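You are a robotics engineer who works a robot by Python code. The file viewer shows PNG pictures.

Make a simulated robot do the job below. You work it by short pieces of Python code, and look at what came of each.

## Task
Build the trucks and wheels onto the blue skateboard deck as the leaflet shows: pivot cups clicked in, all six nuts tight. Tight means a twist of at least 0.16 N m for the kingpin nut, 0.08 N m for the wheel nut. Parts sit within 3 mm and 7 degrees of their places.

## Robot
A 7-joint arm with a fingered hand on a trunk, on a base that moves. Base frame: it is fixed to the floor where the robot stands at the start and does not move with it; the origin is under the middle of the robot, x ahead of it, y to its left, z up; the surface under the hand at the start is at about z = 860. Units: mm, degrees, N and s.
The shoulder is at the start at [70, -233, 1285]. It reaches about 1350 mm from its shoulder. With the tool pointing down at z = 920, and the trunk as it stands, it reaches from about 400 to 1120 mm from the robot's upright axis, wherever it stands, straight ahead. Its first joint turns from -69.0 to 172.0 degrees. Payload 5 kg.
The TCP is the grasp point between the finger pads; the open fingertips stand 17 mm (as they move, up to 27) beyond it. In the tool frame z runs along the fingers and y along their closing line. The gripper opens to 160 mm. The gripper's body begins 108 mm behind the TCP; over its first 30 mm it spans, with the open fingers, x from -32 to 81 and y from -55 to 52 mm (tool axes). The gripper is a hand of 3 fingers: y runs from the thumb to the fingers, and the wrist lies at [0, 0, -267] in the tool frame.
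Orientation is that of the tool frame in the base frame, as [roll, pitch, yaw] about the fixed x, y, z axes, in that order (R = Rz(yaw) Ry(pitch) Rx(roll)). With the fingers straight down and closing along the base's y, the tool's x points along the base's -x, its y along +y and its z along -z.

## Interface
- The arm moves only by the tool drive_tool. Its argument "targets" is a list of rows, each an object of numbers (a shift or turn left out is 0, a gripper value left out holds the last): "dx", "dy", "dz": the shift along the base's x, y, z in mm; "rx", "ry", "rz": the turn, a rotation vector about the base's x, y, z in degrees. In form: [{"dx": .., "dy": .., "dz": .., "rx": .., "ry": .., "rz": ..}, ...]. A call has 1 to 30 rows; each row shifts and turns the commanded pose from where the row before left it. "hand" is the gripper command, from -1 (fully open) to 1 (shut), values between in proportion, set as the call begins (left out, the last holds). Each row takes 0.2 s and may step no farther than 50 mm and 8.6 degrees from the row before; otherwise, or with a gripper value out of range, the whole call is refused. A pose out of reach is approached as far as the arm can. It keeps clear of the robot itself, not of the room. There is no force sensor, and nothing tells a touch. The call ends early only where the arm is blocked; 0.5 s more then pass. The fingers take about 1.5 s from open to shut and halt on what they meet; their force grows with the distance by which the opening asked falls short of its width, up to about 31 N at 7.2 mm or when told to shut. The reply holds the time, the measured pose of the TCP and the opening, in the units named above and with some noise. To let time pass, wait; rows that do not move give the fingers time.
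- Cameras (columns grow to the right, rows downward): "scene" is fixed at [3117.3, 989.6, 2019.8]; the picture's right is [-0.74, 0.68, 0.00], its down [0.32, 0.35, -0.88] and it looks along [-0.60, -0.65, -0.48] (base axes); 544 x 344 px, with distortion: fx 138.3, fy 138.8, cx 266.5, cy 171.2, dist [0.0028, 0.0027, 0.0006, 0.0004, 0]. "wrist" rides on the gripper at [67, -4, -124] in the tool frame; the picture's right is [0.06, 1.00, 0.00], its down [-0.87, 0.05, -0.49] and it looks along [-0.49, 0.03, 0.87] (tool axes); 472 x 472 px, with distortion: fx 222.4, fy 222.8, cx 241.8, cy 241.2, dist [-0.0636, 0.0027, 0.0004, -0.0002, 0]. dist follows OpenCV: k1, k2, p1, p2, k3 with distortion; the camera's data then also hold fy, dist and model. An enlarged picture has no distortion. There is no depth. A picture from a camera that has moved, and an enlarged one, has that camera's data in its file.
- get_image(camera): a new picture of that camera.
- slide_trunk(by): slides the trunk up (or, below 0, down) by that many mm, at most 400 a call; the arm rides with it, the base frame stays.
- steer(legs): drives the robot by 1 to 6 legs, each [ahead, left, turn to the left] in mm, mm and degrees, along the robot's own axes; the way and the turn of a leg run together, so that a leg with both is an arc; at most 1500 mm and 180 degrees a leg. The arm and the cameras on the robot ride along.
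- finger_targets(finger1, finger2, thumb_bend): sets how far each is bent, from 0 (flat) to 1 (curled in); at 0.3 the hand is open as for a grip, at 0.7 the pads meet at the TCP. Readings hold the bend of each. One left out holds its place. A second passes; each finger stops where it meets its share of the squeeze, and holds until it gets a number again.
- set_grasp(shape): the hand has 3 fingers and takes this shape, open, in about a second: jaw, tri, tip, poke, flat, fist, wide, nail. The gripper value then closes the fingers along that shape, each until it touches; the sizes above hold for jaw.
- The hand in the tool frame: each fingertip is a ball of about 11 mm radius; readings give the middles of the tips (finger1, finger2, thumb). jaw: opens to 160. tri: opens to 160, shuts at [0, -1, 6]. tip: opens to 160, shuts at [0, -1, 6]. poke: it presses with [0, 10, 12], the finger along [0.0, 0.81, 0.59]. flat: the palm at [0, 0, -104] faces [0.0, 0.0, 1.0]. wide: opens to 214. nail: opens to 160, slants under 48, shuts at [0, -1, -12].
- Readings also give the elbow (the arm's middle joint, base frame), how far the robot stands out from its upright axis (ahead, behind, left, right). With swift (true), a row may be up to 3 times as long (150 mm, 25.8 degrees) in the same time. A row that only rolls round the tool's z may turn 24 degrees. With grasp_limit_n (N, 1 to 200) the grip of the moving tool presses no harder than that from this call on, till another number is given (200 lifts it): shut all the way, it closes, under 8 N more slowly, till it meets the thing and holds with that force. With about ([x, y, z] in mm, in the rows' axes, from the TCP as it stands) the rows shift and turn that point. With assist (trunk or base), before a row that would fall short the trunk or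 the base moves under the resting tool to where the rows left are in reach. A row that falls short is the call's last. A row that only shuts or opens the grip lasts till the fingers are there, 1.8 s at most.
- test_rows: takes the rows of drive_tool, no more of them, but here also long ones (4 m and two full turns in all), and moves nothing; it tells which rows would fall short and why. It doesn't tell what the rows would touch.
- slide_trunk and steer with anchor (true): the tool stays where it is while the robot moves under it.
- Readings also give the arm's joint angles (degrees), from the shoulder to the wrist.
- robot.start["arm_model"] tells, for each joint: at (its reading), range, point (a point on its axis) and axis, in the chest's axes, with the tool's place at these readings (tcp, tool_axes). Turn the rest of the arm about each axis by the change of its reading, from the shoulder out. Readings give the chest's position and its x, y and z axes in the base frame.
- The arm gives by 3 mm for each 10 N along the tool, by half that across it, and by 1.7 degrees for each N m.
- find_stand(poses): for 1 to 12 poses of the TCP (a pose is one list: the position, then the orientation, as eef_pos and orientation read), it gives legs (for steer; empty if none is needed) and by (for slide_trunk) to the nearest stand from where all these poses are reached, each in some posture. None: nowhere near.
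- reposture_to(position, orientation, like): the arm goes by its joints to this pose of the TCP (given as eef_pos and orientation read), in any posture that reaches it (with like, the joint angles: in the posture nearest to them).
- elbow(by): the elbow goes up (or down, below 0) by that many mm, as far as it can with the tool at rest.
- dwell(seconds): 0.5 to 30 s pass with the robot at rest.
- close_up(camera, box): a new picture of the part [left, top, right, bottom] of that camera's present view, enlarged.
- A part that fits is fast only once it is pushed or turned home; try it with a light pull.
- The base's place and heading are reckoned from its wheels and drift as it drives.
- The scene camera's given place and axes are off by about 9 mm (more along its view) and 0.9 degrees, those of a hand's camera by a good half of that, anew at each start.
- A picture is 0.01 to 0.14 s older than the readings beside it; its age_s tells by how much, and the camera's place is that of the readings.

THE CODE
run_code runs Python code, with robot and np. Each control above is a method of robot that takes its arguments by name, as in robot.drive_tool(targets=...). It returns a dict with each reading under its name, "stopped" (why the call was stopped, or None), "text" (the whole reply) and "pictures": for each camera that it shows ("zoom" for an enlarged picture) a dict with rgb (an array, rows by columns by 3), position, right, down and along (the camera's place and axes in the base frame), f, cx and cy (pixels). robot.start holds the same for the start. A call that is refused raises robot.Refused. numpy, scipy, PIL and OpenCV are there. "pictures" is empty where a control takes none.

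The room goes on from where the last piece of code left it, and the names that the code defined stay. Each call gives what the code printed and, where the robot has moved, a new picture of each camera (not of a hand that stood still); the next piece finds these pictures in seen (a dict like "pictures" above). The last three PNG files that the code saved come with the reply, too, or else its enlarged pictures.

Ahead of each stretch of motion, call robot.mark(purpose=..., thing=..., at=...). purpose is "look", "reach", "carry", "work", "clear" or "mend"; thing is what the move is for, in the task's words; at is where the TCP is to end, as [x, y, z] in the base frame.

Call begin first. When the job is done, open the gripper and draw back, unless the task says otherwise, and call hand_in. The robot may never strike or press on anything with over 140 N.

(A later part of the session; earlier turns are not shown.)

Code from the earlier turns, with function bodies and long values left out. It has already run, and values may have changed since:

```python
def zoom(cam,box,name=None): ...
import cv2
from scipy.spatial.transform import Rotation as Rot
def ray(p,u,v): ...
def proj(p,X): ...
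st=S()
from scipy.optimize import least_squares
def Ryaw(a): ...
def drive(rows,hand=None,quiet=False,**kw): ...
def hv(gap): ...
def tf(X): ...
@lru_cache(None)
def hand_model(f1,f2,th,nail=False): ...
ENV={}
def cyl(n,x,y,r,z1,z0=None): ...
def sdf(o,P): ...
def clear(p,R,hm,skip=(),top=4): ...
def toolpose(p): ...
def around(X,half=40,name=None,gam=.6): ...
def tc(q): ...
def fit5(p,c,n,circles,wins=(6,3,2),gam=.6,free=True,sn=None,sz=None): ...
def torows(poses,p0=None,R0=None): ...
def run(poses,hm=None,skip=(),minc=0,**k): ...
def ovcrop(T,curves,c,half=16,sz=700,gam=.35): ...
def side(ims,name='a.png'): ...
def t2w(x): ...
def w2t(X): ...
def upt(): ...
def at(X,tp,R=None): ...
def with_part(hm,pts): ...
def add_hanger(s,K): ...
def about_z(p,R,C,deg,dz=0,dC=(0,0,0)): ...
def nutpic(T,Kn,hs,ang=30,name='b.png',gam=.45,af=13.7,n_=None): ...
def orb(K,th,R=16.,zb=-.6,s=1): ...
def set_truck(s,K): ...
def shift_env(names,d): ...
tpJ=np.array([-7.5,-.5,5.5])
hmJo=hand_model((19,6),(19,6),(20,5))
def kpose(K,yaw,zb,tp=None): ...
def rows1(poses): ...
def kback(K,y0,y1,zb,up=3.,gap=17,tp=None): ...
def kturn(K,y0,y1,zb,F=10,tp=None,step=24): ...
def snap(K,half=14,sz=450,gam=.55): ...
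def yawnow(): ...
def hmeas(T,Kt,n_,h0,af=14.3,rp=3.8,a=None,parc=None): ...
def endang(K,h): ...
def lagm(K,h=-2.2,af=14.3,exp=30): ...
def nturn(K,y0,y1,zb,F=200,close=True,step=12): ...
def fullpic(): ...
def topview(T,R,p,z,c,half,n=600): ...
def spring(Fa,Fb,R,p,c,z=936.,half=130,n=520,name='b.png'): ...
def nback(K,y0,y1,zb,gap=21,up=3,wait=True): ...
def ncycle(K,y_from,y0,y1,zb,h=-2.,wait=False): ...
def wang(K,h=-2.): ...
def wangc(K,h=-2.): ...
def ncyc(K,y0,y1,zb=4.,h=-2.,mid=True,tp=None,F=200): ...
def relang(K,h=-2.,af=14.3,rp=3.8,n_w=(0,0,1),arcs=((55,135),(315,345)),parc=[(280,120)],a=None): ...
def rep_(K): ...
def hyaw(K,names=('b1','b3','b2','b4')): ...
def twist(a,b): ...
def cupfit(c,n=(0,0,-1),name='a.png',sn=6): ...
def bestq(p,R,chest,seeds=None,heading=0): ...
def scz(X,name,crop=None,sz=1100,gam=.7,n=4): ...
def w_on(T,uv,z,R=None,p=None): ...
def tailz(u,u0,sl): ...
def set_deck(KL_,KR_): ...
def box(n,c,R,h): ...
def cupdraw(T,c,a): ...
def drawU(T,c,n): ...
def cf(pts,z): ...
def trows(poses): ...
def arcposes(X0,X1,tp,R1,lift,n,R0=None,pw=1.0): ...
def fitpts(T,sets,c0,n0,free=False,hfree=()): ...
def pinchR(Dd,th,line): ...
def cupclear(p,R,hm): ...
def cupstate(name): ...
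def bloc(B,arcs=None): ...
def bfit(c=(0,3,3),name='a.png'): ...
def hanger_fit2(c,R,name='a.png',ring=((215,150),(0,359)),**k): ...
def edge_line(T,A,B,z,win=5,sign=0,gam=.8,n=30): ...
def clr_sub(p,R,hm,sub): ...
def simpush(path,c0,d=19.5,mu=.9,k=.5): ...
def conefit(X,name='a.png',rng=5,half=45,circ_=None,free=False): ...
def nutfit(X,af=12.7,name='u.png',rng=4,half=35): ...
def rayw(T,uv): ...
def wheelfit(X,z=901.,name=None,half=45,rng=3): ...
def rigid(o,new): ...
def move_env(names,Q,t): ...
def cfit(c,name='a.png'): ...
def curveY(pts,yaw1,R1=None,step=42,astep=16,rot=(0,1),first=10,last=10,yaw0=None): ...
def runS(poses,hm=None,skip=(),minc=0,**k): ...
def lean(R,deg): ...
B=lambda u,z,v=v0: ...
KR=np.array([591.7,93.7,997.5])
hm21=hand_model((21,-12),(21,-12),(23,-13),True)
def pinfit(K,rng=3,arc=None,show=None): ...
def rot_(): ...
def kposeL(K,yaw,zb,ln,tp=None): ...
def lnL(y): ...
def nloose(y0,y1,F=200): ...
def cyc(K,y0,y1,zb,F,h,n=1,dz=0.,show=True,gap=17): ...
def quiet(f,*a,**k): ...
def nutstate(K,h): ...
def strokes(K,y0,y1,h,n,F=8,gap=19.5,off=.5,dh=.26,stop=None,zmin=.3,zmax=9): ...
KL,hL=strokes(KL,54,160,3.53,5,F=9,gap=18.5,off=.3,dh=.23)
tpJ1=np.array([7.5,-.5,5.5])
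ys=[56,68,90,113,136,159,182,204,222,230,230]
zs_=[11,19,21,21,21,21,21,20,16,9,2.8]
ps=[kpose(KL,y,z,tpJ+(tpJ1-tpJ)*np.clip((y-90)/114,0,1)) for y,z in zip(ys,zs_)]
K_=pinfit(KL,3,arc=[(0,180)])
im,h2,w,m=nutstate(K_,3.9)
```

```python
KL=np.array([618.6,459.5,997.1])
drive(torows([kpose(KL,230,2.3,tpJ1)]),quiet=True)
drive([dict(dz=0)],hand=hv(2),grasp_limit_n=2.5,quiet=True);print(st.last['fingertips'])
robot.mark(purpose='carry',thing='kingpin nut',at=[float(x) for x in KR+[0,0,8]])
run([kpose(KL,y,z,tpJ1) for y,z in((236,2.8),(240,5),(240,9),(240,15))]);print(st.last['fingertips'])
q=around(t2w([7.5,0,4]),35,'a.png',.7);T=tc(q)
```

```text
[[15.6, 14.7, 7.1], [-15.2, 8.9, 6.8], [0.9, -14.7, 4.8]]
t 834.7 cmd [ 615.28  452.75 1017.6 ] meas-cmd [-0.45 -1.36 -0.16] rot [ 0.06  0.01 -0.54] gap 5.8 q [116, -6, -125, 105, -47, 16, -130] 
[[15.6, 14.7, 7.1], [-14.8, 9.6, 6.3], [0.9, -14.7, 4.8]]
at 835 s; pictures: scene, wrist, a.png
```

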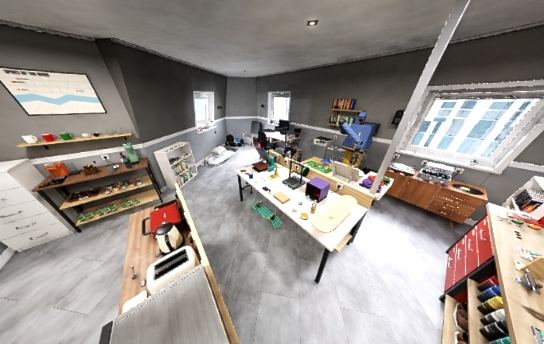

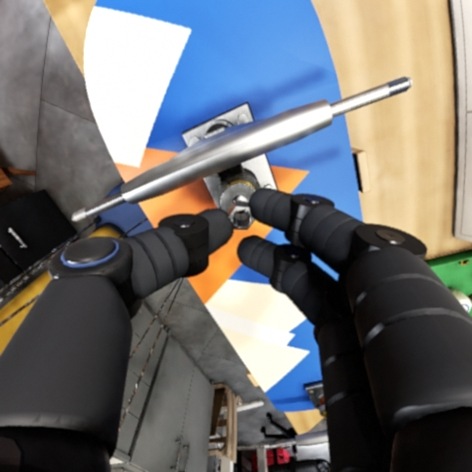

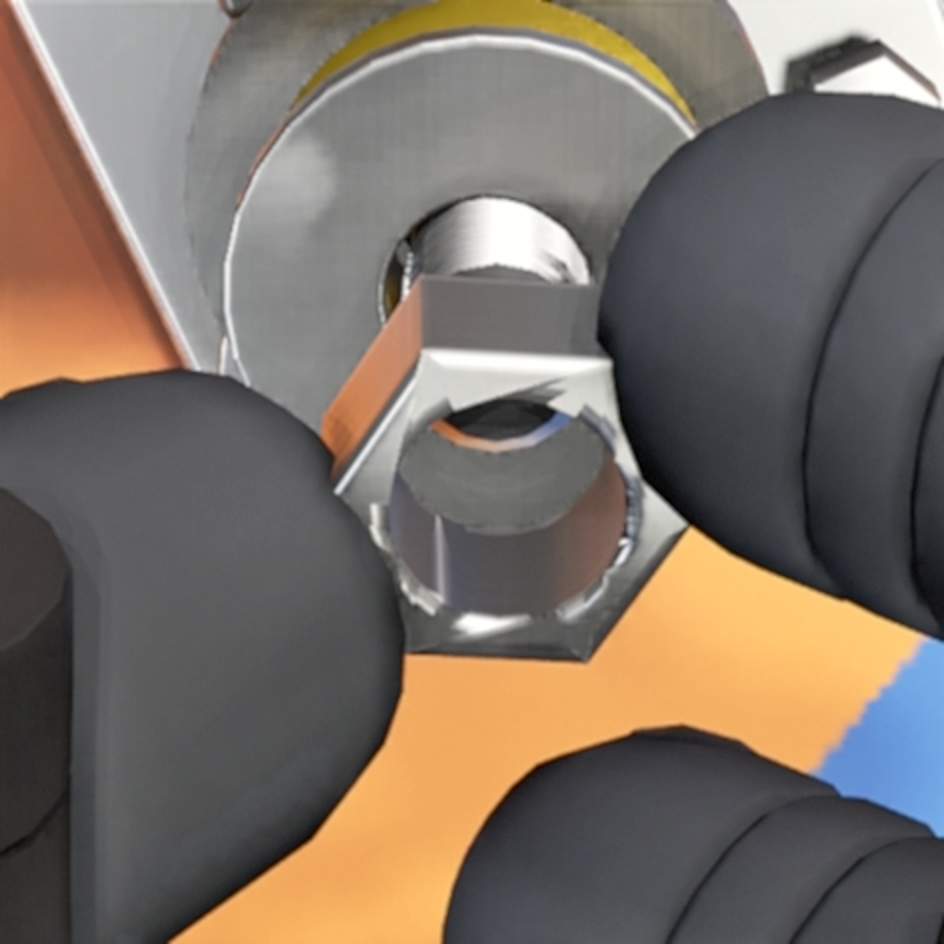

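```python
def hexpnp(T,top,bot,c0,af=14.3,h=10,R0=None,scale=2,free_h=False):
    """top/bot: dict corner index -> pixel (2x picture); corners counted clockwise in the picture"""
    rc=af/np.sqrt(3)
    def pts(v):
        R=Rot.from_rotvec(v[3:6])*(R0 or Rot.identity());hh=h+(v[6] if free_h else 0)
        P=lambda k,z:v[:3]+R.apply([rc*np.cos(np.pi/3*k),rc*np.sin(np.pi/3*k),z])
        return np.array([P(k,0) for k in top]+[P(k,hh) for k in bot]),R
    uv=np.array(list(top.values())+list(bot.values()),float)
    best=None
    for a in range(0,360,60):
        s=least_squares(lambda v:np.r_[(proj(T,pts(v)[0])*scale-uv).ravel(),v[6]*.01],np.r_[c0,0,0,np.radians(a),0],x_scale=[1,1,1,.05,.05,.05,1])
        if best is None or s.cost<best.cost: best=s
    s=best;R=pts(s.x)[1];n=R.apply([0,0,-1]);print('nut top',np.round(s.x[:3],2),'n',np.round(n,3),'h',round(h+(s.x[6] if free_h else 0),1),'rms',round(np.sqrt(np.mean(s.fun**2)),1));return s.x[:3],n,R
cN,nN,RN=hexpnp(T,{0:(422,348),1:(611,358),2:(690,527),3:(587,660),5:(335,492)},{0:(424,276),5:(322,425)},[7.5,0,4.],free_h=True)
```

```text
nut top [ 5.02  1.   10.01] n [ 0.63 -0.03 -0.78] h -9.9 rms 4.2
at 835 s; pictures: none, as the robot has not moved
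```

```python
cN,nN,RN=hexpnp(T,{0:(422,348),1:(611,358),2:(690,527),3:(587,660),5:(335,492)},{0:(424,276),5:(322,425)},[7.5,0,4.],h=9.5)
print(np.degrees(np.arccos(-nN[2])),t2w(cN),t2w(cN-10*nN))
```

```text
nut top [6.34 0.88 6.63] n [ 0.03  0.04 -1.  ] h 9.5 rms 4.8
2.9448795999936617 [ 619.22  457.8  1010.97] [ 618.71  457.73 1000.98]
at 835 s; pictures: none, as the robot has not moved
```

```python
o=np.array(T['position']);cN=o+(cN-o)*(o[0]-8.0)/(o[0]-cN[0]);print(cN)
add_hanger('L',KL);ENV['hbodyL']=ENV['hbodyL'][:3]+(8.8,);cyl('kingL',*KL[:2],4.8,KL[2],940);cyl('stackL',*KL[:2],13.5,985.3,940)
hmJ1=with_part(hand_model((14.7,7),(9,6.5),(14.7,4.8)),[(8,0,8,8)])
Rk=Ryaw(114);pH=at(KR+[0,0,17],cN,Rk)
ps=curveY([st.p+[-2,-25,18],[606,280,1042],pH+[2,35,16],pH],114,Rk,rot=(.05,.9),astep=8,first=8,last=7,yaw0=240)
run(ps,hmJ1,['kingL','stackL','kingR'],minc=3);print(st.last['fingertips'])
q=around(t2w([7.5,0,8]),35,'a.png',.7);T=tc(q);print(proj(T,w2t(KR))*2)
```

```text
[8.   0.78 2.75]
clear [(6.5, 'hbodyR', 'f12', 19), (7.3, 'hmidR', 'f12', 19), (11.3, 'haxleR', 'f12', 19)] 20
t 839.3 cmd [ 589.15  101.32 1017.25] meas-cmd [ 0.42 -0.32  0.76] rot [-0.25  0.13 -0.18] gap 5.8 q [114, 33, -127, 127, -60, 2, -25] 
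[[15.6, 14.7, 7.1], [-14.8, 9.6, 6.3], [0.9, -14.7, 4.8]]
[495.86 381.3 ]
at 839 s; pictures: scene, wrist, a.png
```

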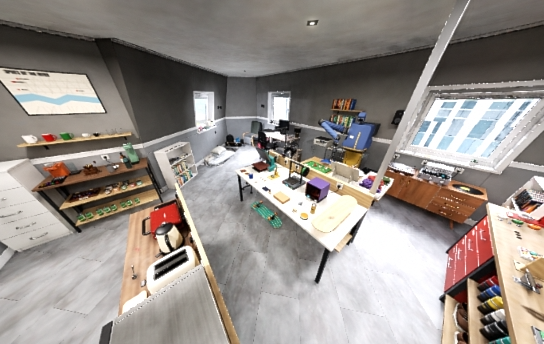

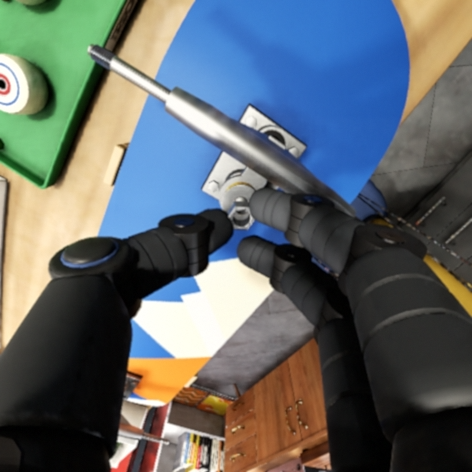

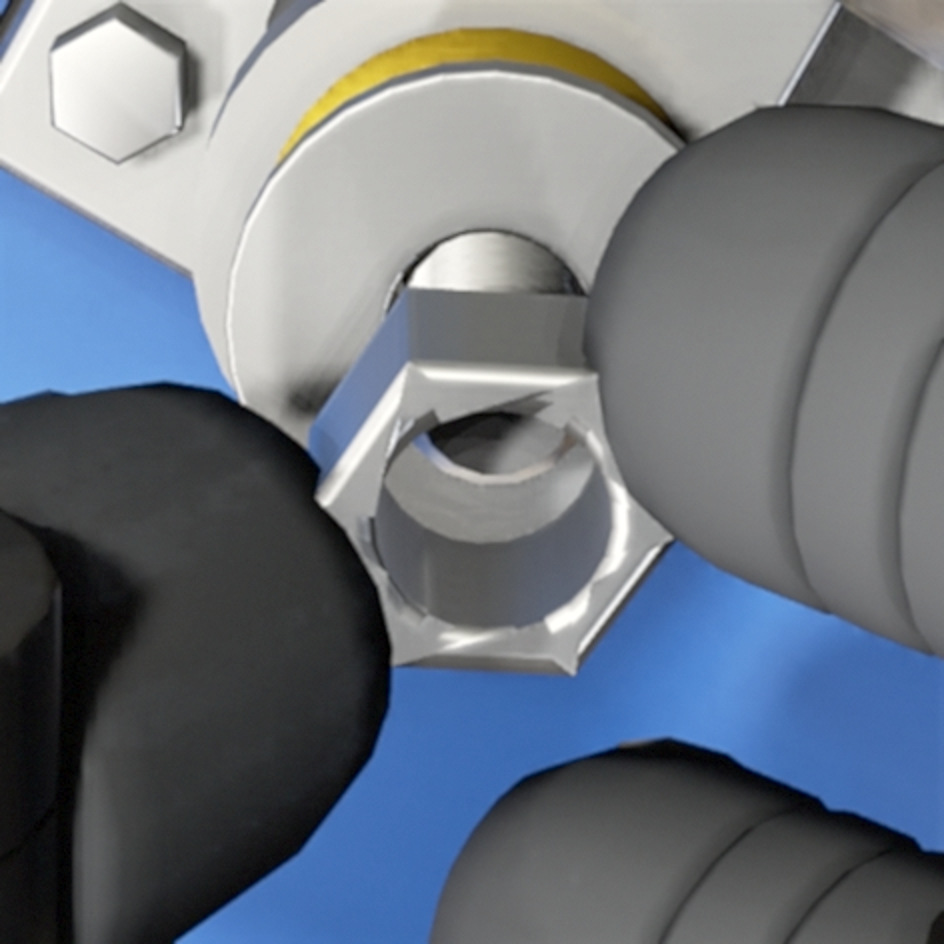

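```python
g=fit5(T,w2t(w_on(T,(492/2,402/2),KR[2])),upt(),[(3.8,0,[(35,150)],1)],wins=(5,3,2),free=False,sz=.01);K_=w_on(T,proj(T,g['c']),KR[2]);print(K_,g['res'])
wf=fit5(T,w2t(K_+[0,0,-12]),upt(),[(13.45,0,[(160,310)],0)],wins=(9,5,2),free=False,sz=.01);print('washer',t2w(wf['c']))
side([ovcrop(T,g['curves']+wf['curves'],g['c'],16,700,.7)],'b.png')
assert np.linalg.norm(K_-KR)<2.5
KR=K_.copy();R_=st.R
run([(at(KR+[0,0,z],cN,R_),R_) for z in(14,11,8.5,6,4.2)]);print(st.last['fingertips'])
im,T=snap(KR+[0,0,3],13,700,.7);side([im])
```

```text
[591.24  94.58 997.5 ] 0.15228336784678614
washer [591.44  95.38 985.5 ]
t 840.5 cmd [ 588.7   102.2  1004.45] meas-cmd [ 2.66 -0.34  0.7 ] rot [-0.3   0.12 -0.16] gap 5.8 q [112, 32, -127, 127, -60, 1, -26] 
[[15.6, 14.7, 7.1], [-14.8, 9.6, 6.3], [0.4, -14.3, 5.0]]
at 840 s; pictures: scene, wrist, b.png, a.png
```

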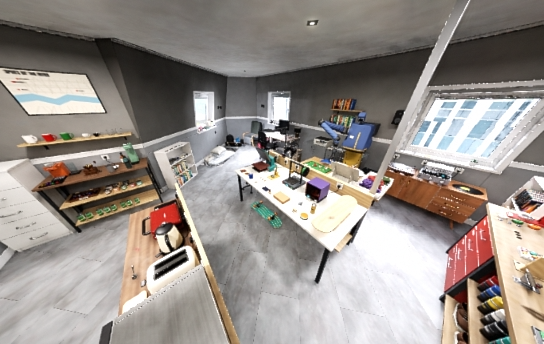

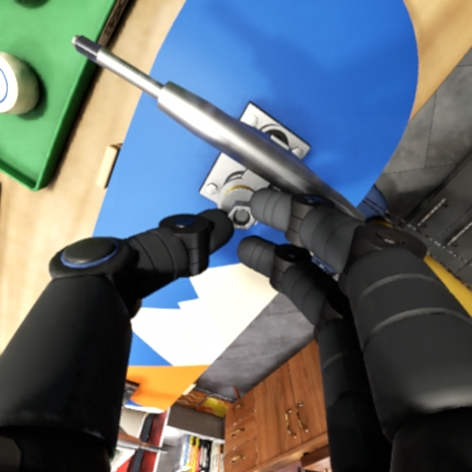

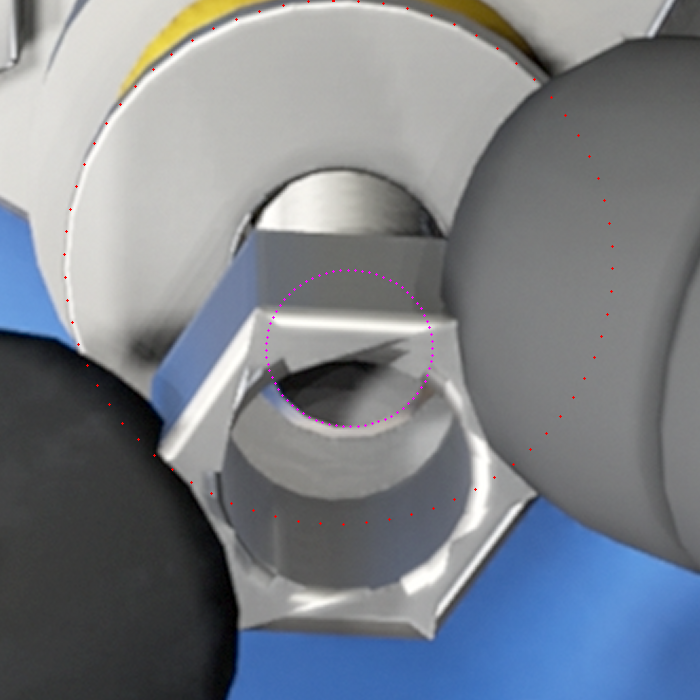

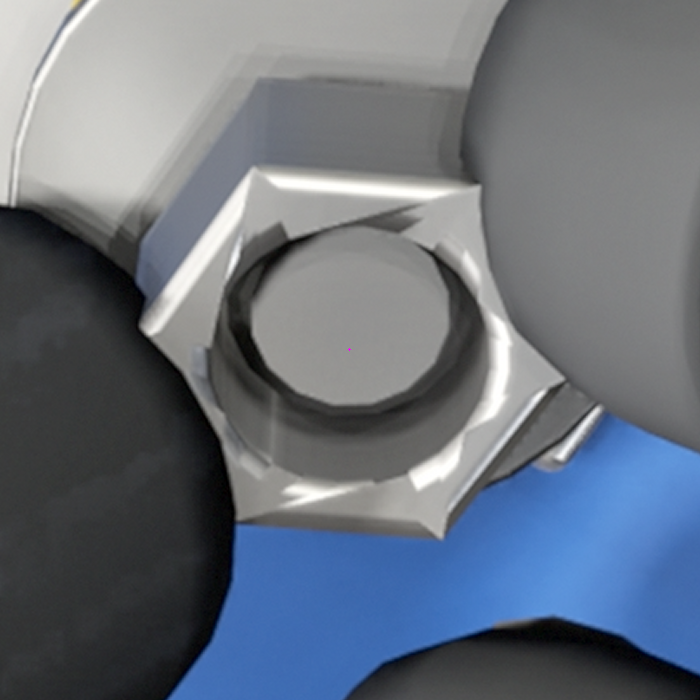

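```python
def strokes(K,y0,y1,h,n,F=8,gap=18.5,off=.5,dh=.24,stop=None,zmin=.3,zmax=9,tp=None):
    K=np.array(K,float);w0=None
    for i in range(n):
        yc=yawnow()%360;yc+=360*round((y0-yc)/360);zb=float(np.clip(h+off,zmin,zmax))
        r=quiet(kturn,K,yc,y1,zb,F=F,tp=tp);tips=np.round(np.array(r['fingertips'])[:,1]).astype(int).tolist();dz=(st.m-st.p)[2];rz=rot_()[2]
        if r['stopped']: print(r['stopped']);break
        kback(K,y1,y0,float(np.clip(h+dh+off,zmin,zmax)),gap=gap,tp=tp)
        try:
            K2=quiet(pinfit,K,2.5)
            if np.linalg.norm(K2-K)<3: K=K+.6*(K2-K)
            im,h2,w,m=nutstate(K2,h+dh)
        except Exception as e: print('fit failed',e);break
        print('t %.0f'%st.last['clock'],'tips',tips,'dz %.1f rz %.2f'%(dz,rz),'top',h2,'flats %.0f'%w,'' if w0 is None else 'd %.0f'%(((w-w0)*np.sign(y1-y0)+30)%60-30),[int(x) for x in m[2:]],np.round(K2[:2],1));w0=w
        if abs(h2-h-dh)<.8 and m[3]>35: h=.6*h2+.4*(h+dh)
        else: h=h+dh*.7
        if stop and stop(h): break
    side([im]);return K,h
robot.mark(purpose='work',thing='kingpin nut',at=[float(x) for x in kpose(KR,10,0.5,tpJ1)[0]])
KR,hR=strokes(KR,114,14,4.3,1,F=8,off=-2.8,dh=-.24,tp=tpJ1)
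KR,hR=strokes(KR,116,10,hR,4,F=10,off=-.3,dh=-.24,tp=tpJ1)
```

```text
t 844 tips [14, 6, -14] dz -0.8 rz -0.48 top 4.22 flats 15  [40, 47] [591.3  94.5]
t 849 tips [14, 4, -15] dz -1.0 rz -0.30 top 3.99 flats 9  [44, 54] [591.3  94.3]
t 854 tips [14, 5, -14] dz 0.2 rz -0.24 top 3.74 flats 4 d 6 [52, 65] [591.4  94.3]
t 859 tips [13, 6, -15] dz -0.9 rz -0.49 top 3.57 flats 16 d -12 [38, 60] [591.5  94.4]
t 863 tips [14, 4, -14] dz -0.0 rz -0.66 top 3.08 flats 11 d 6 [48, 72] [591.2  94.2]
at 863 s; pictures: scene, wrist, a.png
```

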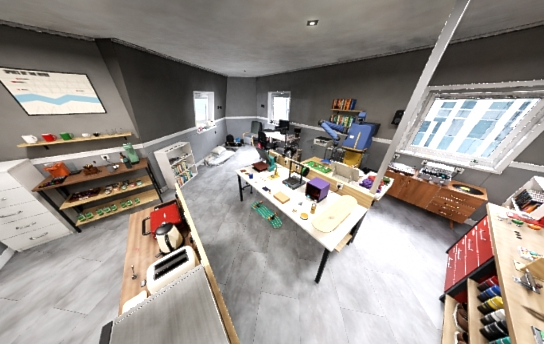

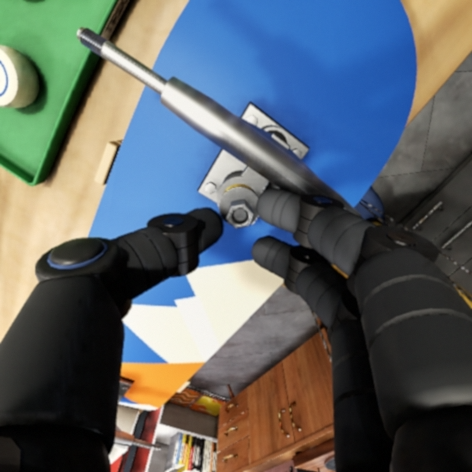

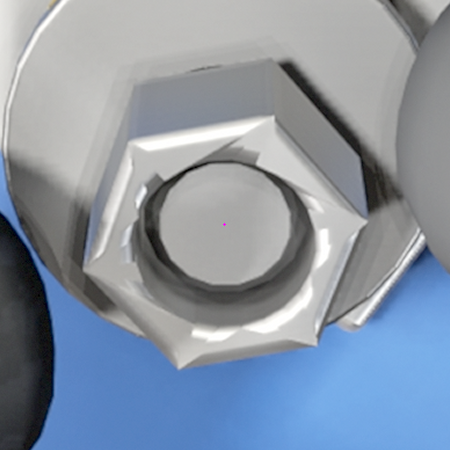

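```python
KR,hR=strokes(KR,116,10,3.15,10,F=10,off=.5,dh=-.26,tp=tpJ1)
```

```text
t 868 tips [14, 3, -14] dz -0.0 rz -0.40 top 3.17 flats 14  [41, 63] [591.6  94.2]
t 872 tips [14, 4, -14] dz -0.4 rz -0.68 top 2.95 flats 14 d 1 [39, 65] [590.9  94.5]
t 877 tips [14, 4, -13] dz 0.1 rz -0.45 top 2.64 flats 7 d 6 [26, 71] [589.9  93.6]
t 882 tips [14, 4, -14] dz 0.1 rz -0.45 top 2.83 flats 3 d 4 [18, 13] [590.5  94.5]
t 886 tips [12, 4, -15] dz -0.1 rz -0.21 top 2.39 flats 6 d -3 [44, 71] [591.6  94.1]
t 891 tips [13, 4, -14] dz -1.0 rz -0.41 top 2.0 flats 5 d 1 [29, 72] [590.8  94.1]
t 896 tips [14, 5, -15] dz 0.3 rz -0.67 top 1.69 flats 22 d -17 [45, 72] [591.5  93.8]
t 900 tips [12, 4, -14] dz -1.3 rz -0.66 top 1.66 flats 7 d 15 [31, 71] [591.5  94.2]
t 905 tips [12, 4, -15] dz 1.3 rz -0.47 top 1.15 flats 23 d -16 [45, 72] [591.7  93.8]
t 910 tips [15, 4, -14] dz 0.5 rz -0.42 top 1.24 flats 16 d 7 [38, 63] [590.7  94. ]
at 910 s; pictures: scene, wrist, a.png
```

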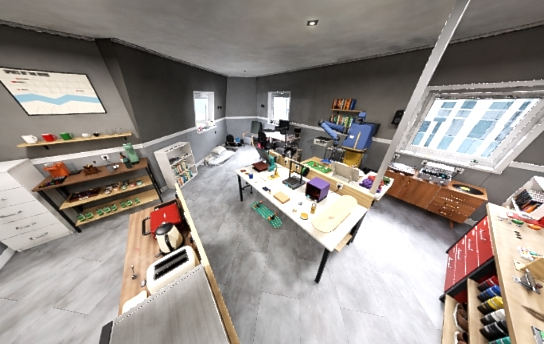

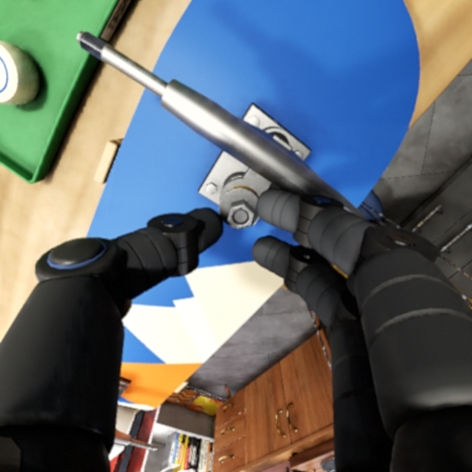

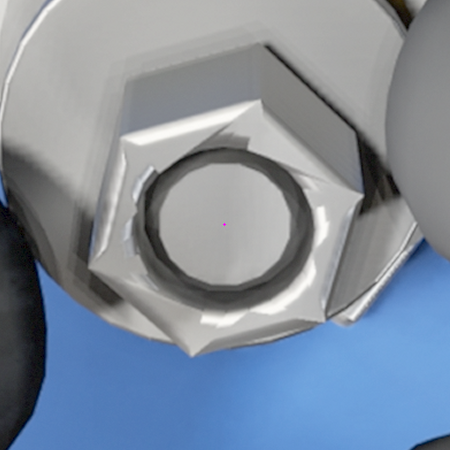

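```python
KR,hR=strokes(KR,114,11,1.1,10,F=10,gap=17.5,off=1.0,dh=-.22,tp=tpJ1,zmin=.6)
```

```text
t 914 tips [13, 4, -13] dz 0.2 rz -0.30 top 0.67 flats 10  [39, 67] [591.3  94.1]
t 919 tips [13, 4, -13] dz 1.2 rz -0.38 top 0.57 flats 8 d 2 [40, 71] [590.9  94.3]
t 924 tips [13, 5, -14] dz -0.5 rz -0.41 top 0.6 flats 4 d 5 [46, 66] [591.5  93.2]
t 928 tips [14, 5, -13] dz 2.6 rz -0.53 top 0.38 flats 9 d -6 [33, 59] [590.9  94.1]
t 933 tips [13, 4, -14] dz 0.0 rz -0.36 top 0.08 flats 12 d -3 [50, 64] [591.   93.6]
t 937 tips [14, 3, -14] dz 0.2 rz -0.30 top 0.08 flats 12 d 1 [41, 54] [591.3  93.8]
t 942 tips [13, 3, -14] dz -0.4 rz -0.49 top -0.47 flats 8 d 4 [40, 59] [590.4  94.1]
t 946 tips [12, 4, -15] dz 1.1 rz -0.26 top -0.66 flats 36 d -28 [39, 63] [591.9  93.8]
t 951 tips [14, 6, -15] dz 1.8 rz -0.55 top -0.72 flats 39 d -3 [44, 66] [591.2  93.9]
t 956 tips [12, 6, -12] dz 1.8 rz -0.45 top -0.69 flats 11 d 29 [45, 59] [591.8  94.4]
at 956 s; pictures: scene, wrist, a.png
```

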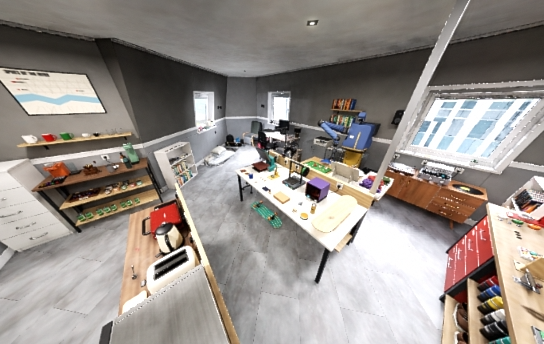

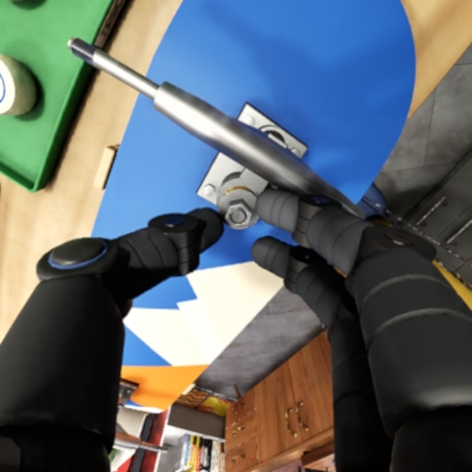

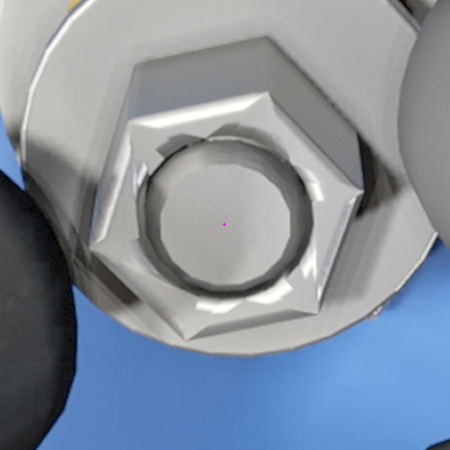

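```python
KR,hR=strokes(KR,112,14,-.8,4,F=10,gap=17.5,off=1.0,dh=-.18,tp=tpJ1,zmin=.3)
```

```text
t 960 tips [9, 5, -11] dz -0.0 rz -0.50 top -1.02 flats 12  [48, 66] [591.8  94.1]
t 965 tips [14, 4, -13] dz -0.3 rz -0.09 top -1.15 flats 18 d -6 [51, 69] [591.9  94.2]
t 969 tips [10, 4, -8] dz 0.9 rz -0.52 top -1.35 flats 25 d -8 [43, 70] [591.3  94.3]
t 974 tips [13, 7, -12] dz 1.4 rz -0.59 top -1.51 flats 19 d 6 [51, 68] [591.9  94.4]
at 974 s; pictures: scene, wrist, a.png
```

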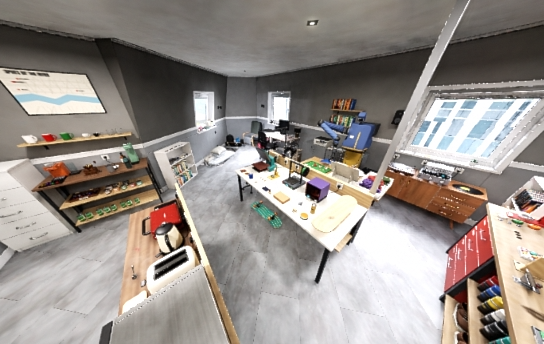

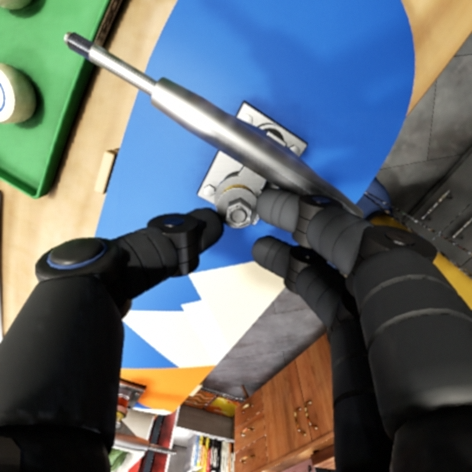

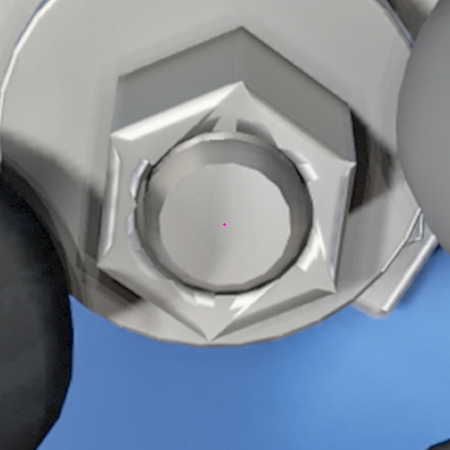

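```python
KR,hR=strokes(KR,112,14,-1.5,1,F=10,gap=17.5,off=1.0,dh=-.15,tp=tpJ1,zmin=.3)
tpN1=np.array([7.5,0,-3.]);hmPc1=hand_model((13,-12.4),(0,-15),(14.5,-13.3),True)
for ln in(0,-6,-10,-14): print(ln,[(y,clear(*kposeL(KR,y,-6.3,ln,tpN1),hmPc1,['kingR','stackR'],1)[0][0]) for y in(60,52,46,40,34,28,20)])
for ln in(0,6,10): print(ln,[(y,clear(*kposeL(KR,y,-6.3,ln,tpN1),hm21,['kingR','stackR'],1)[0][0]) for y in(90,96,102,108,114,120)])
```

```text
t 978 tips [9, 6, -8] dz 2.6 rz -0.63 top -1.13 flats 46  [39, 68] [592.2  94.5]
0 [(60, 7.6), (52, 3.3), (46, 0.6), (40, -1.8), (34, -3.7), (28, -4.7), (20, -4.9)]
-6 [(60, 10.9), (52, 7.1), (46, 4.5), (40, 2.3), (34, 0.7), (28, -0.2), (20, -0.9)]
-10 [(60, 13.2), (52, 9.5), (46, 7.1), (40, 5.1), (34, 3.7), (28, 2.8), (20, 1.6)]
-14 [(60, 12.7), (52, 11.8), (46, 9.6), (40, 7.9), (34, 6.6), (28, 5.4), (20, 3.9)]
0 [(90, 5.4), (96, 2.9), (102, 0.2), (108, -2.3), (114, -4.3), (120, -5.8)]
6 [(90, 6.2), (96, 4.4), (102, 2.4), (108, 0.5), (114, -1.2), (120, -2.6)]
10 [(90, 6.8), (96, 5.1), (102, 3.5), (108, 1.9), (114, 0.5), (120, -0.8)]
at 978 s; pictures: scene, wrist, a.png
```

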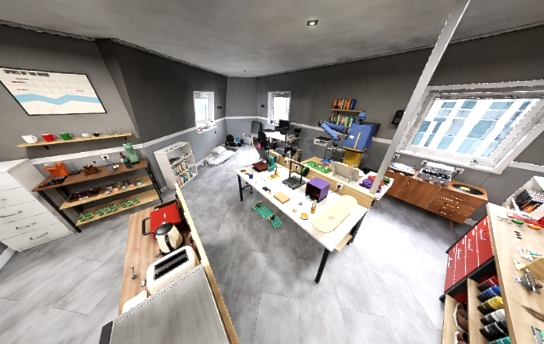

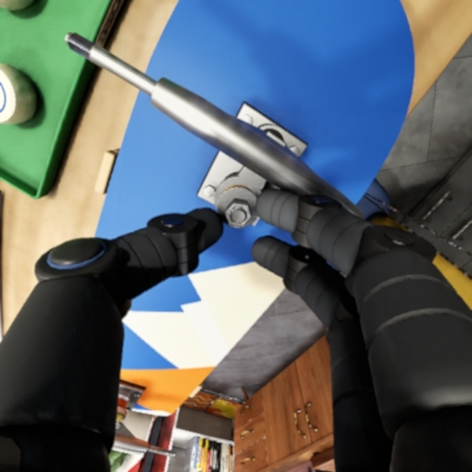

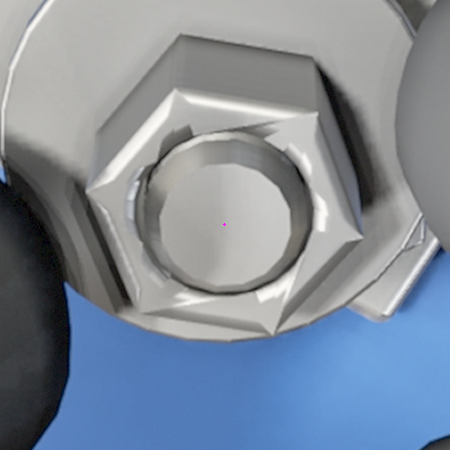

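```python
KR=np.array([591.8,94.3,997.5])
runS([kpose(KR,y,z,tpJ1) for y,z in((110,8),(100,18),(88,25),(82,27))])
r=robot.set_grasp(shape='nail');st.last=r
p0=st.p.copy();p1,R1=kposeL(KR,80,12,0,tpN1);print(p0,p1)
drive([dict(dz=0)],hand=hv(21),grasp_limit_n=200,quiet=True);print(st.last['fingertips'],st.last['clock'])
assert st.last['fingertips'][2][1]>-27
run([kposeL(KR,80,z,0,tpN1) for z in(24,10,0,-4.5,-6.3)],hm21,['kingR','stackR'],minc=1)
def rotavg(n=12):
    v=[]
    for i in range(n):
        m,R=toolpose(robot.get_image(camera='wrist')['pictures']['wrist']);v.append(np.r_[(R*st.R.inv()).as_rotvec(degrees=True),m-st.p])
    v=np.array(v);return np.round(v.mean(0),2),np.round(v.std(0),2)
print(rotavg());K_=pinfit(KR,2.5);im,w=wang(K_,-1.5);side([im])
```

```text
t 979.3 cmd [ 592.35  101.8  1030.  ] meas-cmd [2.05 0.23 0.74] rot [ 0.05  0.21 -0.25] gap 17.3 q [112, 34, -123, 127, -64, 3, 6] 
[ 592.35  101.8  1030.  ] [ 593.1   101.69 1006.5 ]
[[15.4, 18.7, -12.0], [-15.4, 19.0, -12.0], [0.2, -22.2, -14.5]] 983.3
clear [(8.8, 'hbodyR', 'f12', 4), (9.6, 'hmidR', 'f12', 4), (13.6, 'haxleR', 'f12', 4)] 5
t 984.5 cmd [593.1  101.69 988.2 ] meas-cmd [ 1.13 -0.22  0.54] rot [ 0.08  0.39 -0.07] gap 21.0 q [109, 34, -124, 125, -62, 0, 7] 
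(array([ 0.08,  0.39, -0.07,  1.13, -0.22,  0.54]), array([0., 0., 0., 0., 0., 0.]))
pin [591.7  93.6 997.5] 0.29
yaw 80  flats in room 45.9 (np.float64(-1.43), np.float64(25.9), np.int64(34), 71) [[14.4, 21.5, -12.0], [-14.7, 20.9, -12.5], [0.3, -23.1, -14.0]]
at 985 s; pictures: scene, wrist, a.png
```

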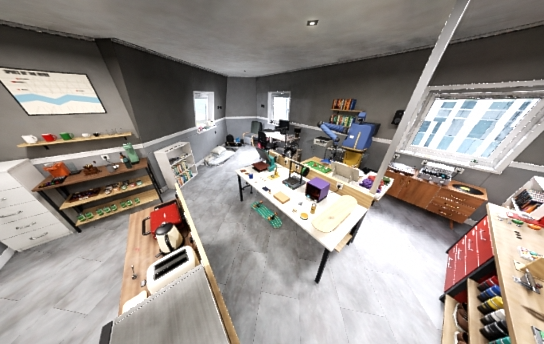

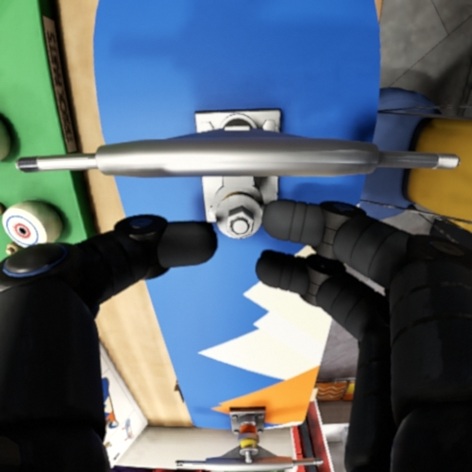

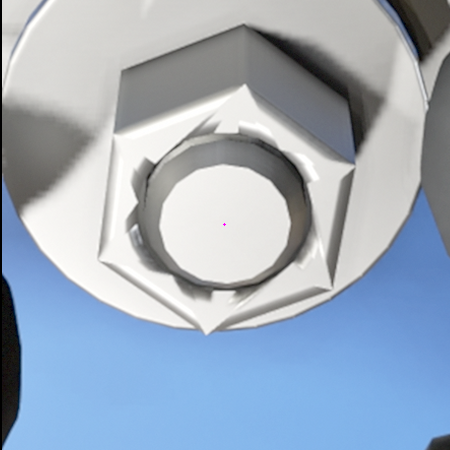

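```python
def shot():
    p=zoom('wrist',[0,0,472,472]);return dict(T=tc(p),R=st.R,p=st.p.copy())
def windup(a,b,name=None):
    """rotation (base axes, degrees) and shift of the hand in picture a relative to picture b"""
    T=b['T'];ga,gb=[cv2.cvtColor(x['T']['rgb'],cv2.COLOR_RGB2GRAY) for x in(a,b)]
    dark=((cv2.GaussianBlur(ga,(0,0),3)<45)|(cv2.GaussianBlur(gb,(0,0),3)<45)).astype(np.uint8);m=1-cv2.dilate(dark,np.ones((21,21),np.uint8))
    hand=np.zeros_like(m);cv2.fillPoly(hand,[np.array([(0,215),(60,215),(150,195),(200,170),(290,170),(400,205),(472,225),(472,472),(305,472),(305,320),(230,305),(165,305),(150,472),(0,472)],np.int32)],1);m=m*(1-hand)
    P=cv2.goodFeaturesToTrack(gb,400,.005,6,mask=m*255,blockSize=5)
    nrm=lambda g:np.clip(128+(g.astype(np.float32)-cv2.GaussianBlur(g.astype(np.float32),(0,0),8))*1.5,0,255).astype(np.uint8)
    Q,ok,er=cv2.calcOpticalFlowPyrLK(nrm(gb),nrm(ga),P,None,winSize=(15,15),maxLevel=1);P=P[ok[:,0]==1,0];Q=Q[ok[:,0]==1,0]
    X=[];U=[]
    for p_,q_ in zip(P,Q):
        o,d=ray(T,*p_);ow=b['R'].apply(o)+b['p'];dw=b['R'].apply(d);s=1500.
        if dw[2]<-.05:
            s=min(1800,ow[2]/-dw[2]);W=tf(ow+dw*(ow[2]-864)/-dw[2])
            if 465<W[0]<1120 and -350<W[1]<1000: s=(ow[2]-864)/-dw[2]
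            W=tf(ow+dw*(ow[2]-936)/-dw[2])
            if 470<W[0]<688 and -60<W[1]<710: s=(ow[2]-936)/-dw[2]
        if dw[2]<-.05:
            W=ow+dw*(ow[2]-993)/-dw[2]
            if min(sdf(ENV[n],W[None])[0] for n in('haxleR','haxleL'))<14: continue
        X.append(o+d*s);U.append(q_)
    X=np.array(X);U=np.array(U)
    f=lambda v:(proj(T,Rot.from_rotvec(v[:3],degrees=True).inv().apply(X-v[3:]))-U).ravel()
    s=least_squares(f,np.zeros(6),loss='cauchy',f_scale=.2,diff_step=None,x_scale=[.3,.3,.3,1,1,1]);return np.round(b['R'].apply(s.x[:3]),2),np.round(b['R'].apply(s.x[3:]),1),len(X),round(float(np.median(abs(s.fun))),2)
def lnR(y): return lnL(170-y)
def ntight(K,y0,y1,tp,lnf,h=-1.6,F=200):
    yc=yawnow()%360;yc+=360*round((y0-yc)/360);ims=[]
    if abs(yc-y0)>1:
        ys=np.linspace(yc,y0,int(np.ceil(abs(yc-y0)/16))+1)[1:]
        drive(rows1([kposeL(K,y,-6.3+(2.5 if i<len(ys)-1 else 0),lnf(y),tp) for i,y in enumerate(ys)]),swift=True,quiet=True);im,w=wang(K,h);ims.append(im)
    ys=np.linspace(y0,y1,int(np.ceil(abs(y1-y0)/7.5))+1)[1:]
    drive([dict(dz=0)]+torows([kposeL(K,y,-6.3,lnf(y),tp) for y in ys]),hand=1,grasp_limit_n=F,quiet=True);ims.append(snap(K,13)[0]);a=shot();r0=rot_();print('  closed',st.last['fingertips'])
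    drive([dict(dz=0)],hand=hv(21),quiet=True);im,w=wang(K,h);ims.append(im);b=shot();print('  wind-up',windup(a,b),'by readings',np.round(r0-rot_(),2),'t',st.last['clock'])
    side(ims);return w
KR=np.array([591.8,93.9,997.5])
robot.mark(purpose='work',thing='kingpin nut',at=[float(x) for x in kposeL(KR,26,-6.3,lnR(26),tpN1)[0]])
w=ntight(KR,80,26,tpN1,lnR)
```

```text
closed [[15.3, 14.2, -10.4], [-14.8, 1.5, -15.0], [0.4, -13.0, -12.7]]
yaw 26  flats in room 7.1 (np.float64(-1.71), np.float64(41.1), np.int64(34), 71) [[14.9, 21.0, -12.5], [-15.0, 21.1, -12.3], [0.3, -22.5, -13.4]]
  wind-up (array([ 0.21,  0.05, -0.09]), array([-0.5, -0.2,  0.7]), 131, 0.13) by readings [ 0.    0.18 -0.14] t 989.0
at 989 s; pictures: scene, wrist, a.png
```

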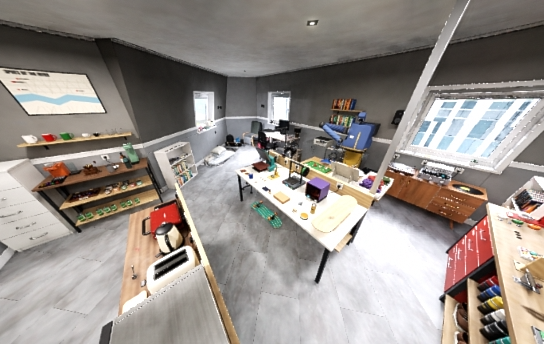

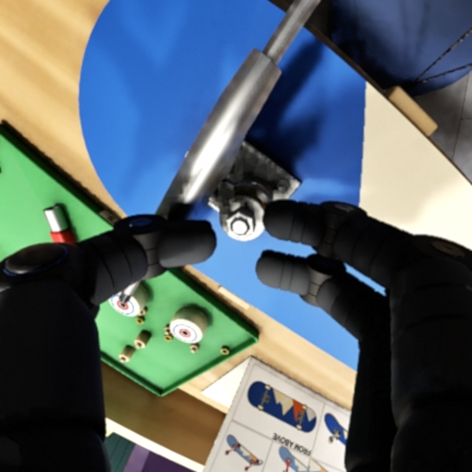

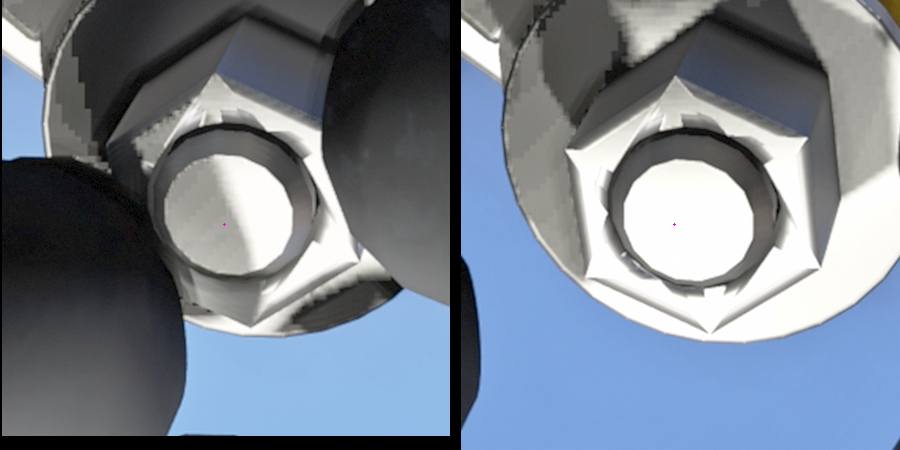

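```python
w=ntight(KR,87,26,tpN1,lnR)
```

```text
yaw 87  flats in room 7.6 (np.float64(-1.69), np.float64(40.6), np.int64(51), 71) [[14.9, 21.0, -12.5], [-15.0, 21.1, -12.3], [0.2, -21.6, -13.5]]
  closed [[15.3, 14.3, -10.9], [-15.7, 0.7, -15.9], [-0.2, -14.0, -11.9]]
yaw 26  flats in room 16.7 (np.float64(-1.8), np.float64(50.7), np.int64(35), 70) [[14.4, 20.7, -12.3], [-15.1, 19.8, -11.9], [0.2, -23.1, -12.6]]
  wind-up (array([ 0.04,  0.29, -0.19]), array([-1.3, -0.3,  1. ]), 142, 0.13) by readings [ 0.21  0.25 -0.15] t 994.7
at 995 s; pictures: scene, wrist, a.png
```

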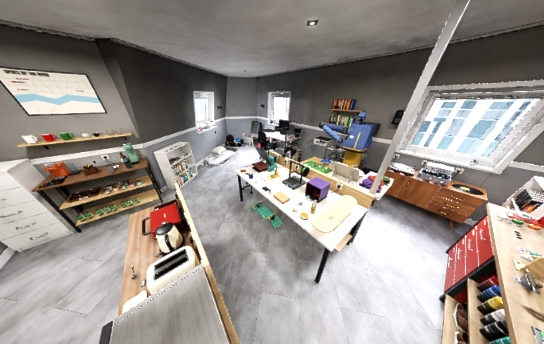

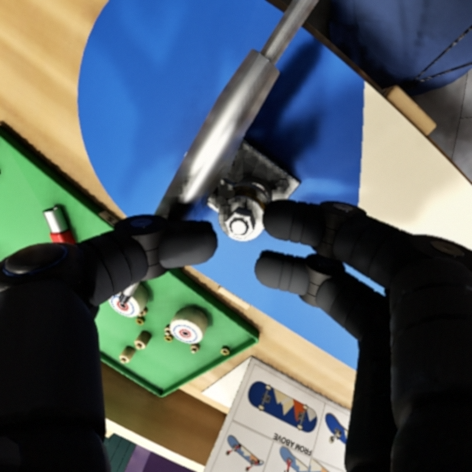

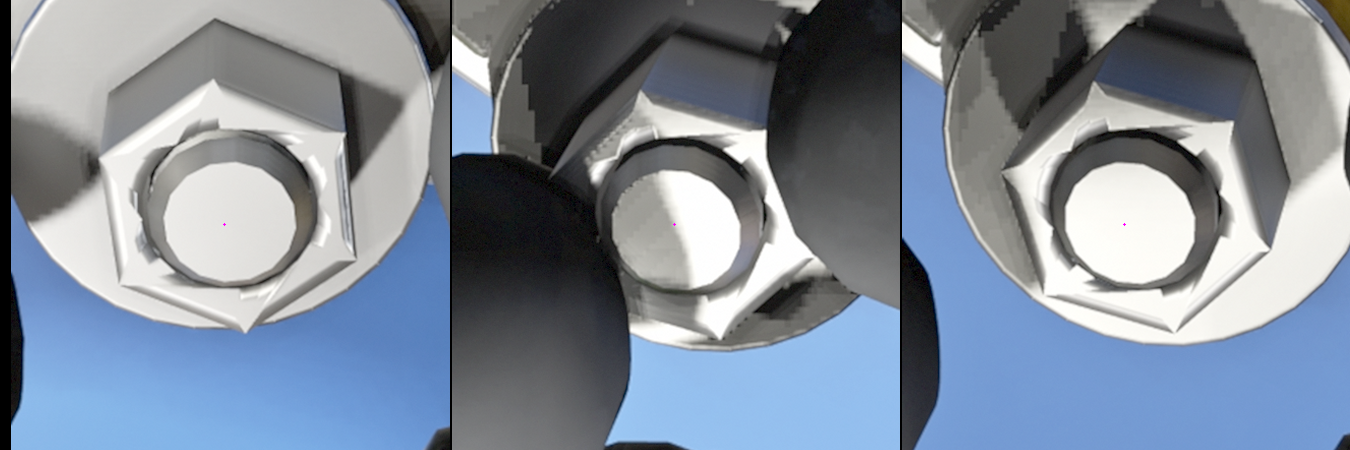

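```python
w=ntight(KR,92,26,tpN1,lnR)
```

```text
yaw 92  flats in room 17.0 (np.float64(-1.86), np.float64(45.0), np.int64(41), 70) [[14.4, 20.7, -12.3], [-14.9, 21.6, -11.7], [0.5, -21.7, -13.6]]
  closed [[14.7, 14.9, -11.4], [-15.2, -1.3, -15.9], [-0.2, -13.8, -11.5]]
yaw 26  flats in room 15.6 (np.float64(-2.0), np.float64(49.6), np.int64(37), 72) [[14.8, 20.9, -12.2], [-15.4, 20.2, -12.0], [0.2, -22.8, -13.0]]
  wind-up (array([0.08, 0.27, 0.22]), array([-1. ,  0.1,  1.4]), 130, 0.17) by readings [ 0.1   0.14 -0.06] t 1000.7
at 1001 s; pictures: scene, wrist, a.png
```

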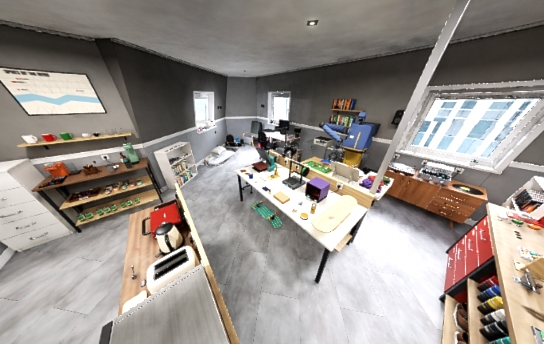

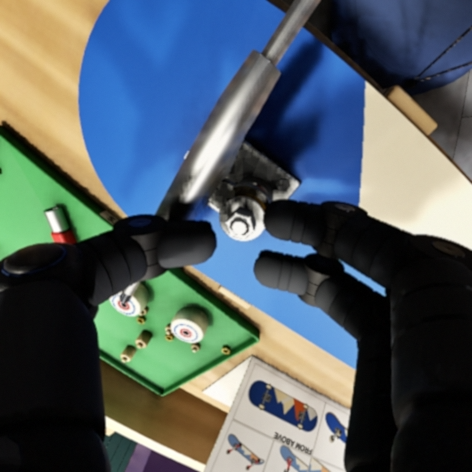

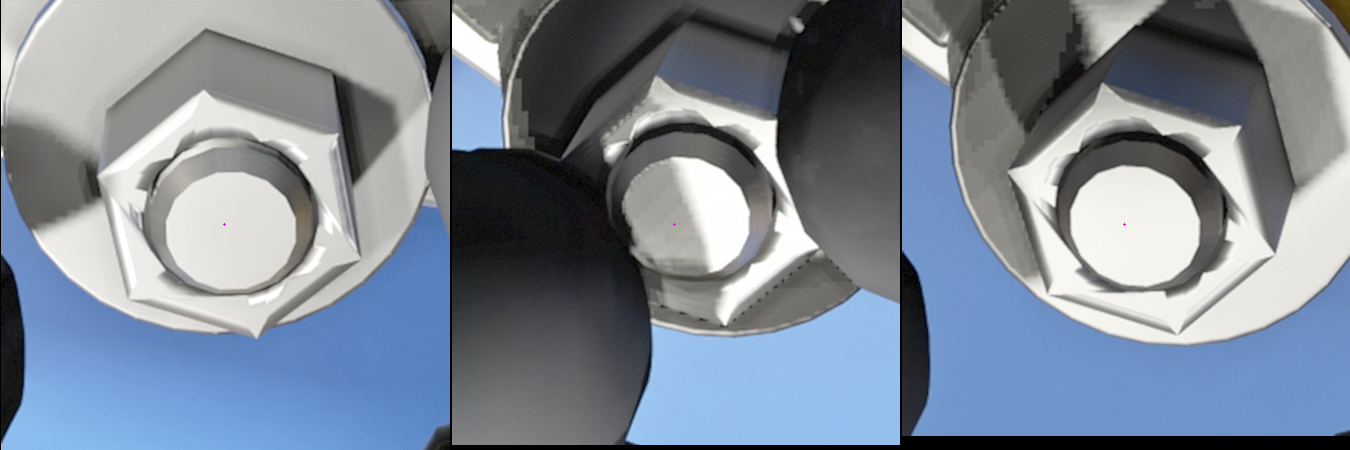

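```python
w=ntight(KR,91,26,tpN1,lnR,h=-2)
```

```text
yaw 91  flats in room 15.8 (np.float64(-2.01), np.float64(44.8), np.int64(40), 71) [[14.8, 20.9, -12.2], [-14.6, 21.3, -11.3], [0.0, -21.6, -13.5]]
  closed [[14.8, 14.7, -11.3], [-14.8, -1.2, -16.4], [0.1, -13.4, -11.8]]
yaw 26  flats in room 19.9 (np.float64(-2.1), np.float64(53.9), np.int64(43), 70) [[15.5, 20.7, -11.6], [-14.9, 20.0, -11.8], [-0.1, -23.9, -12.9]]
  wind-up (array([0.27, 0.1 , 0.24]), array([-0.6,  0.2,  0.7]), 131, 0.17) by readings [0.16 0.14 0.17] t 1006.8
at 1007 s; pictures: scene, wrist, a.png
```

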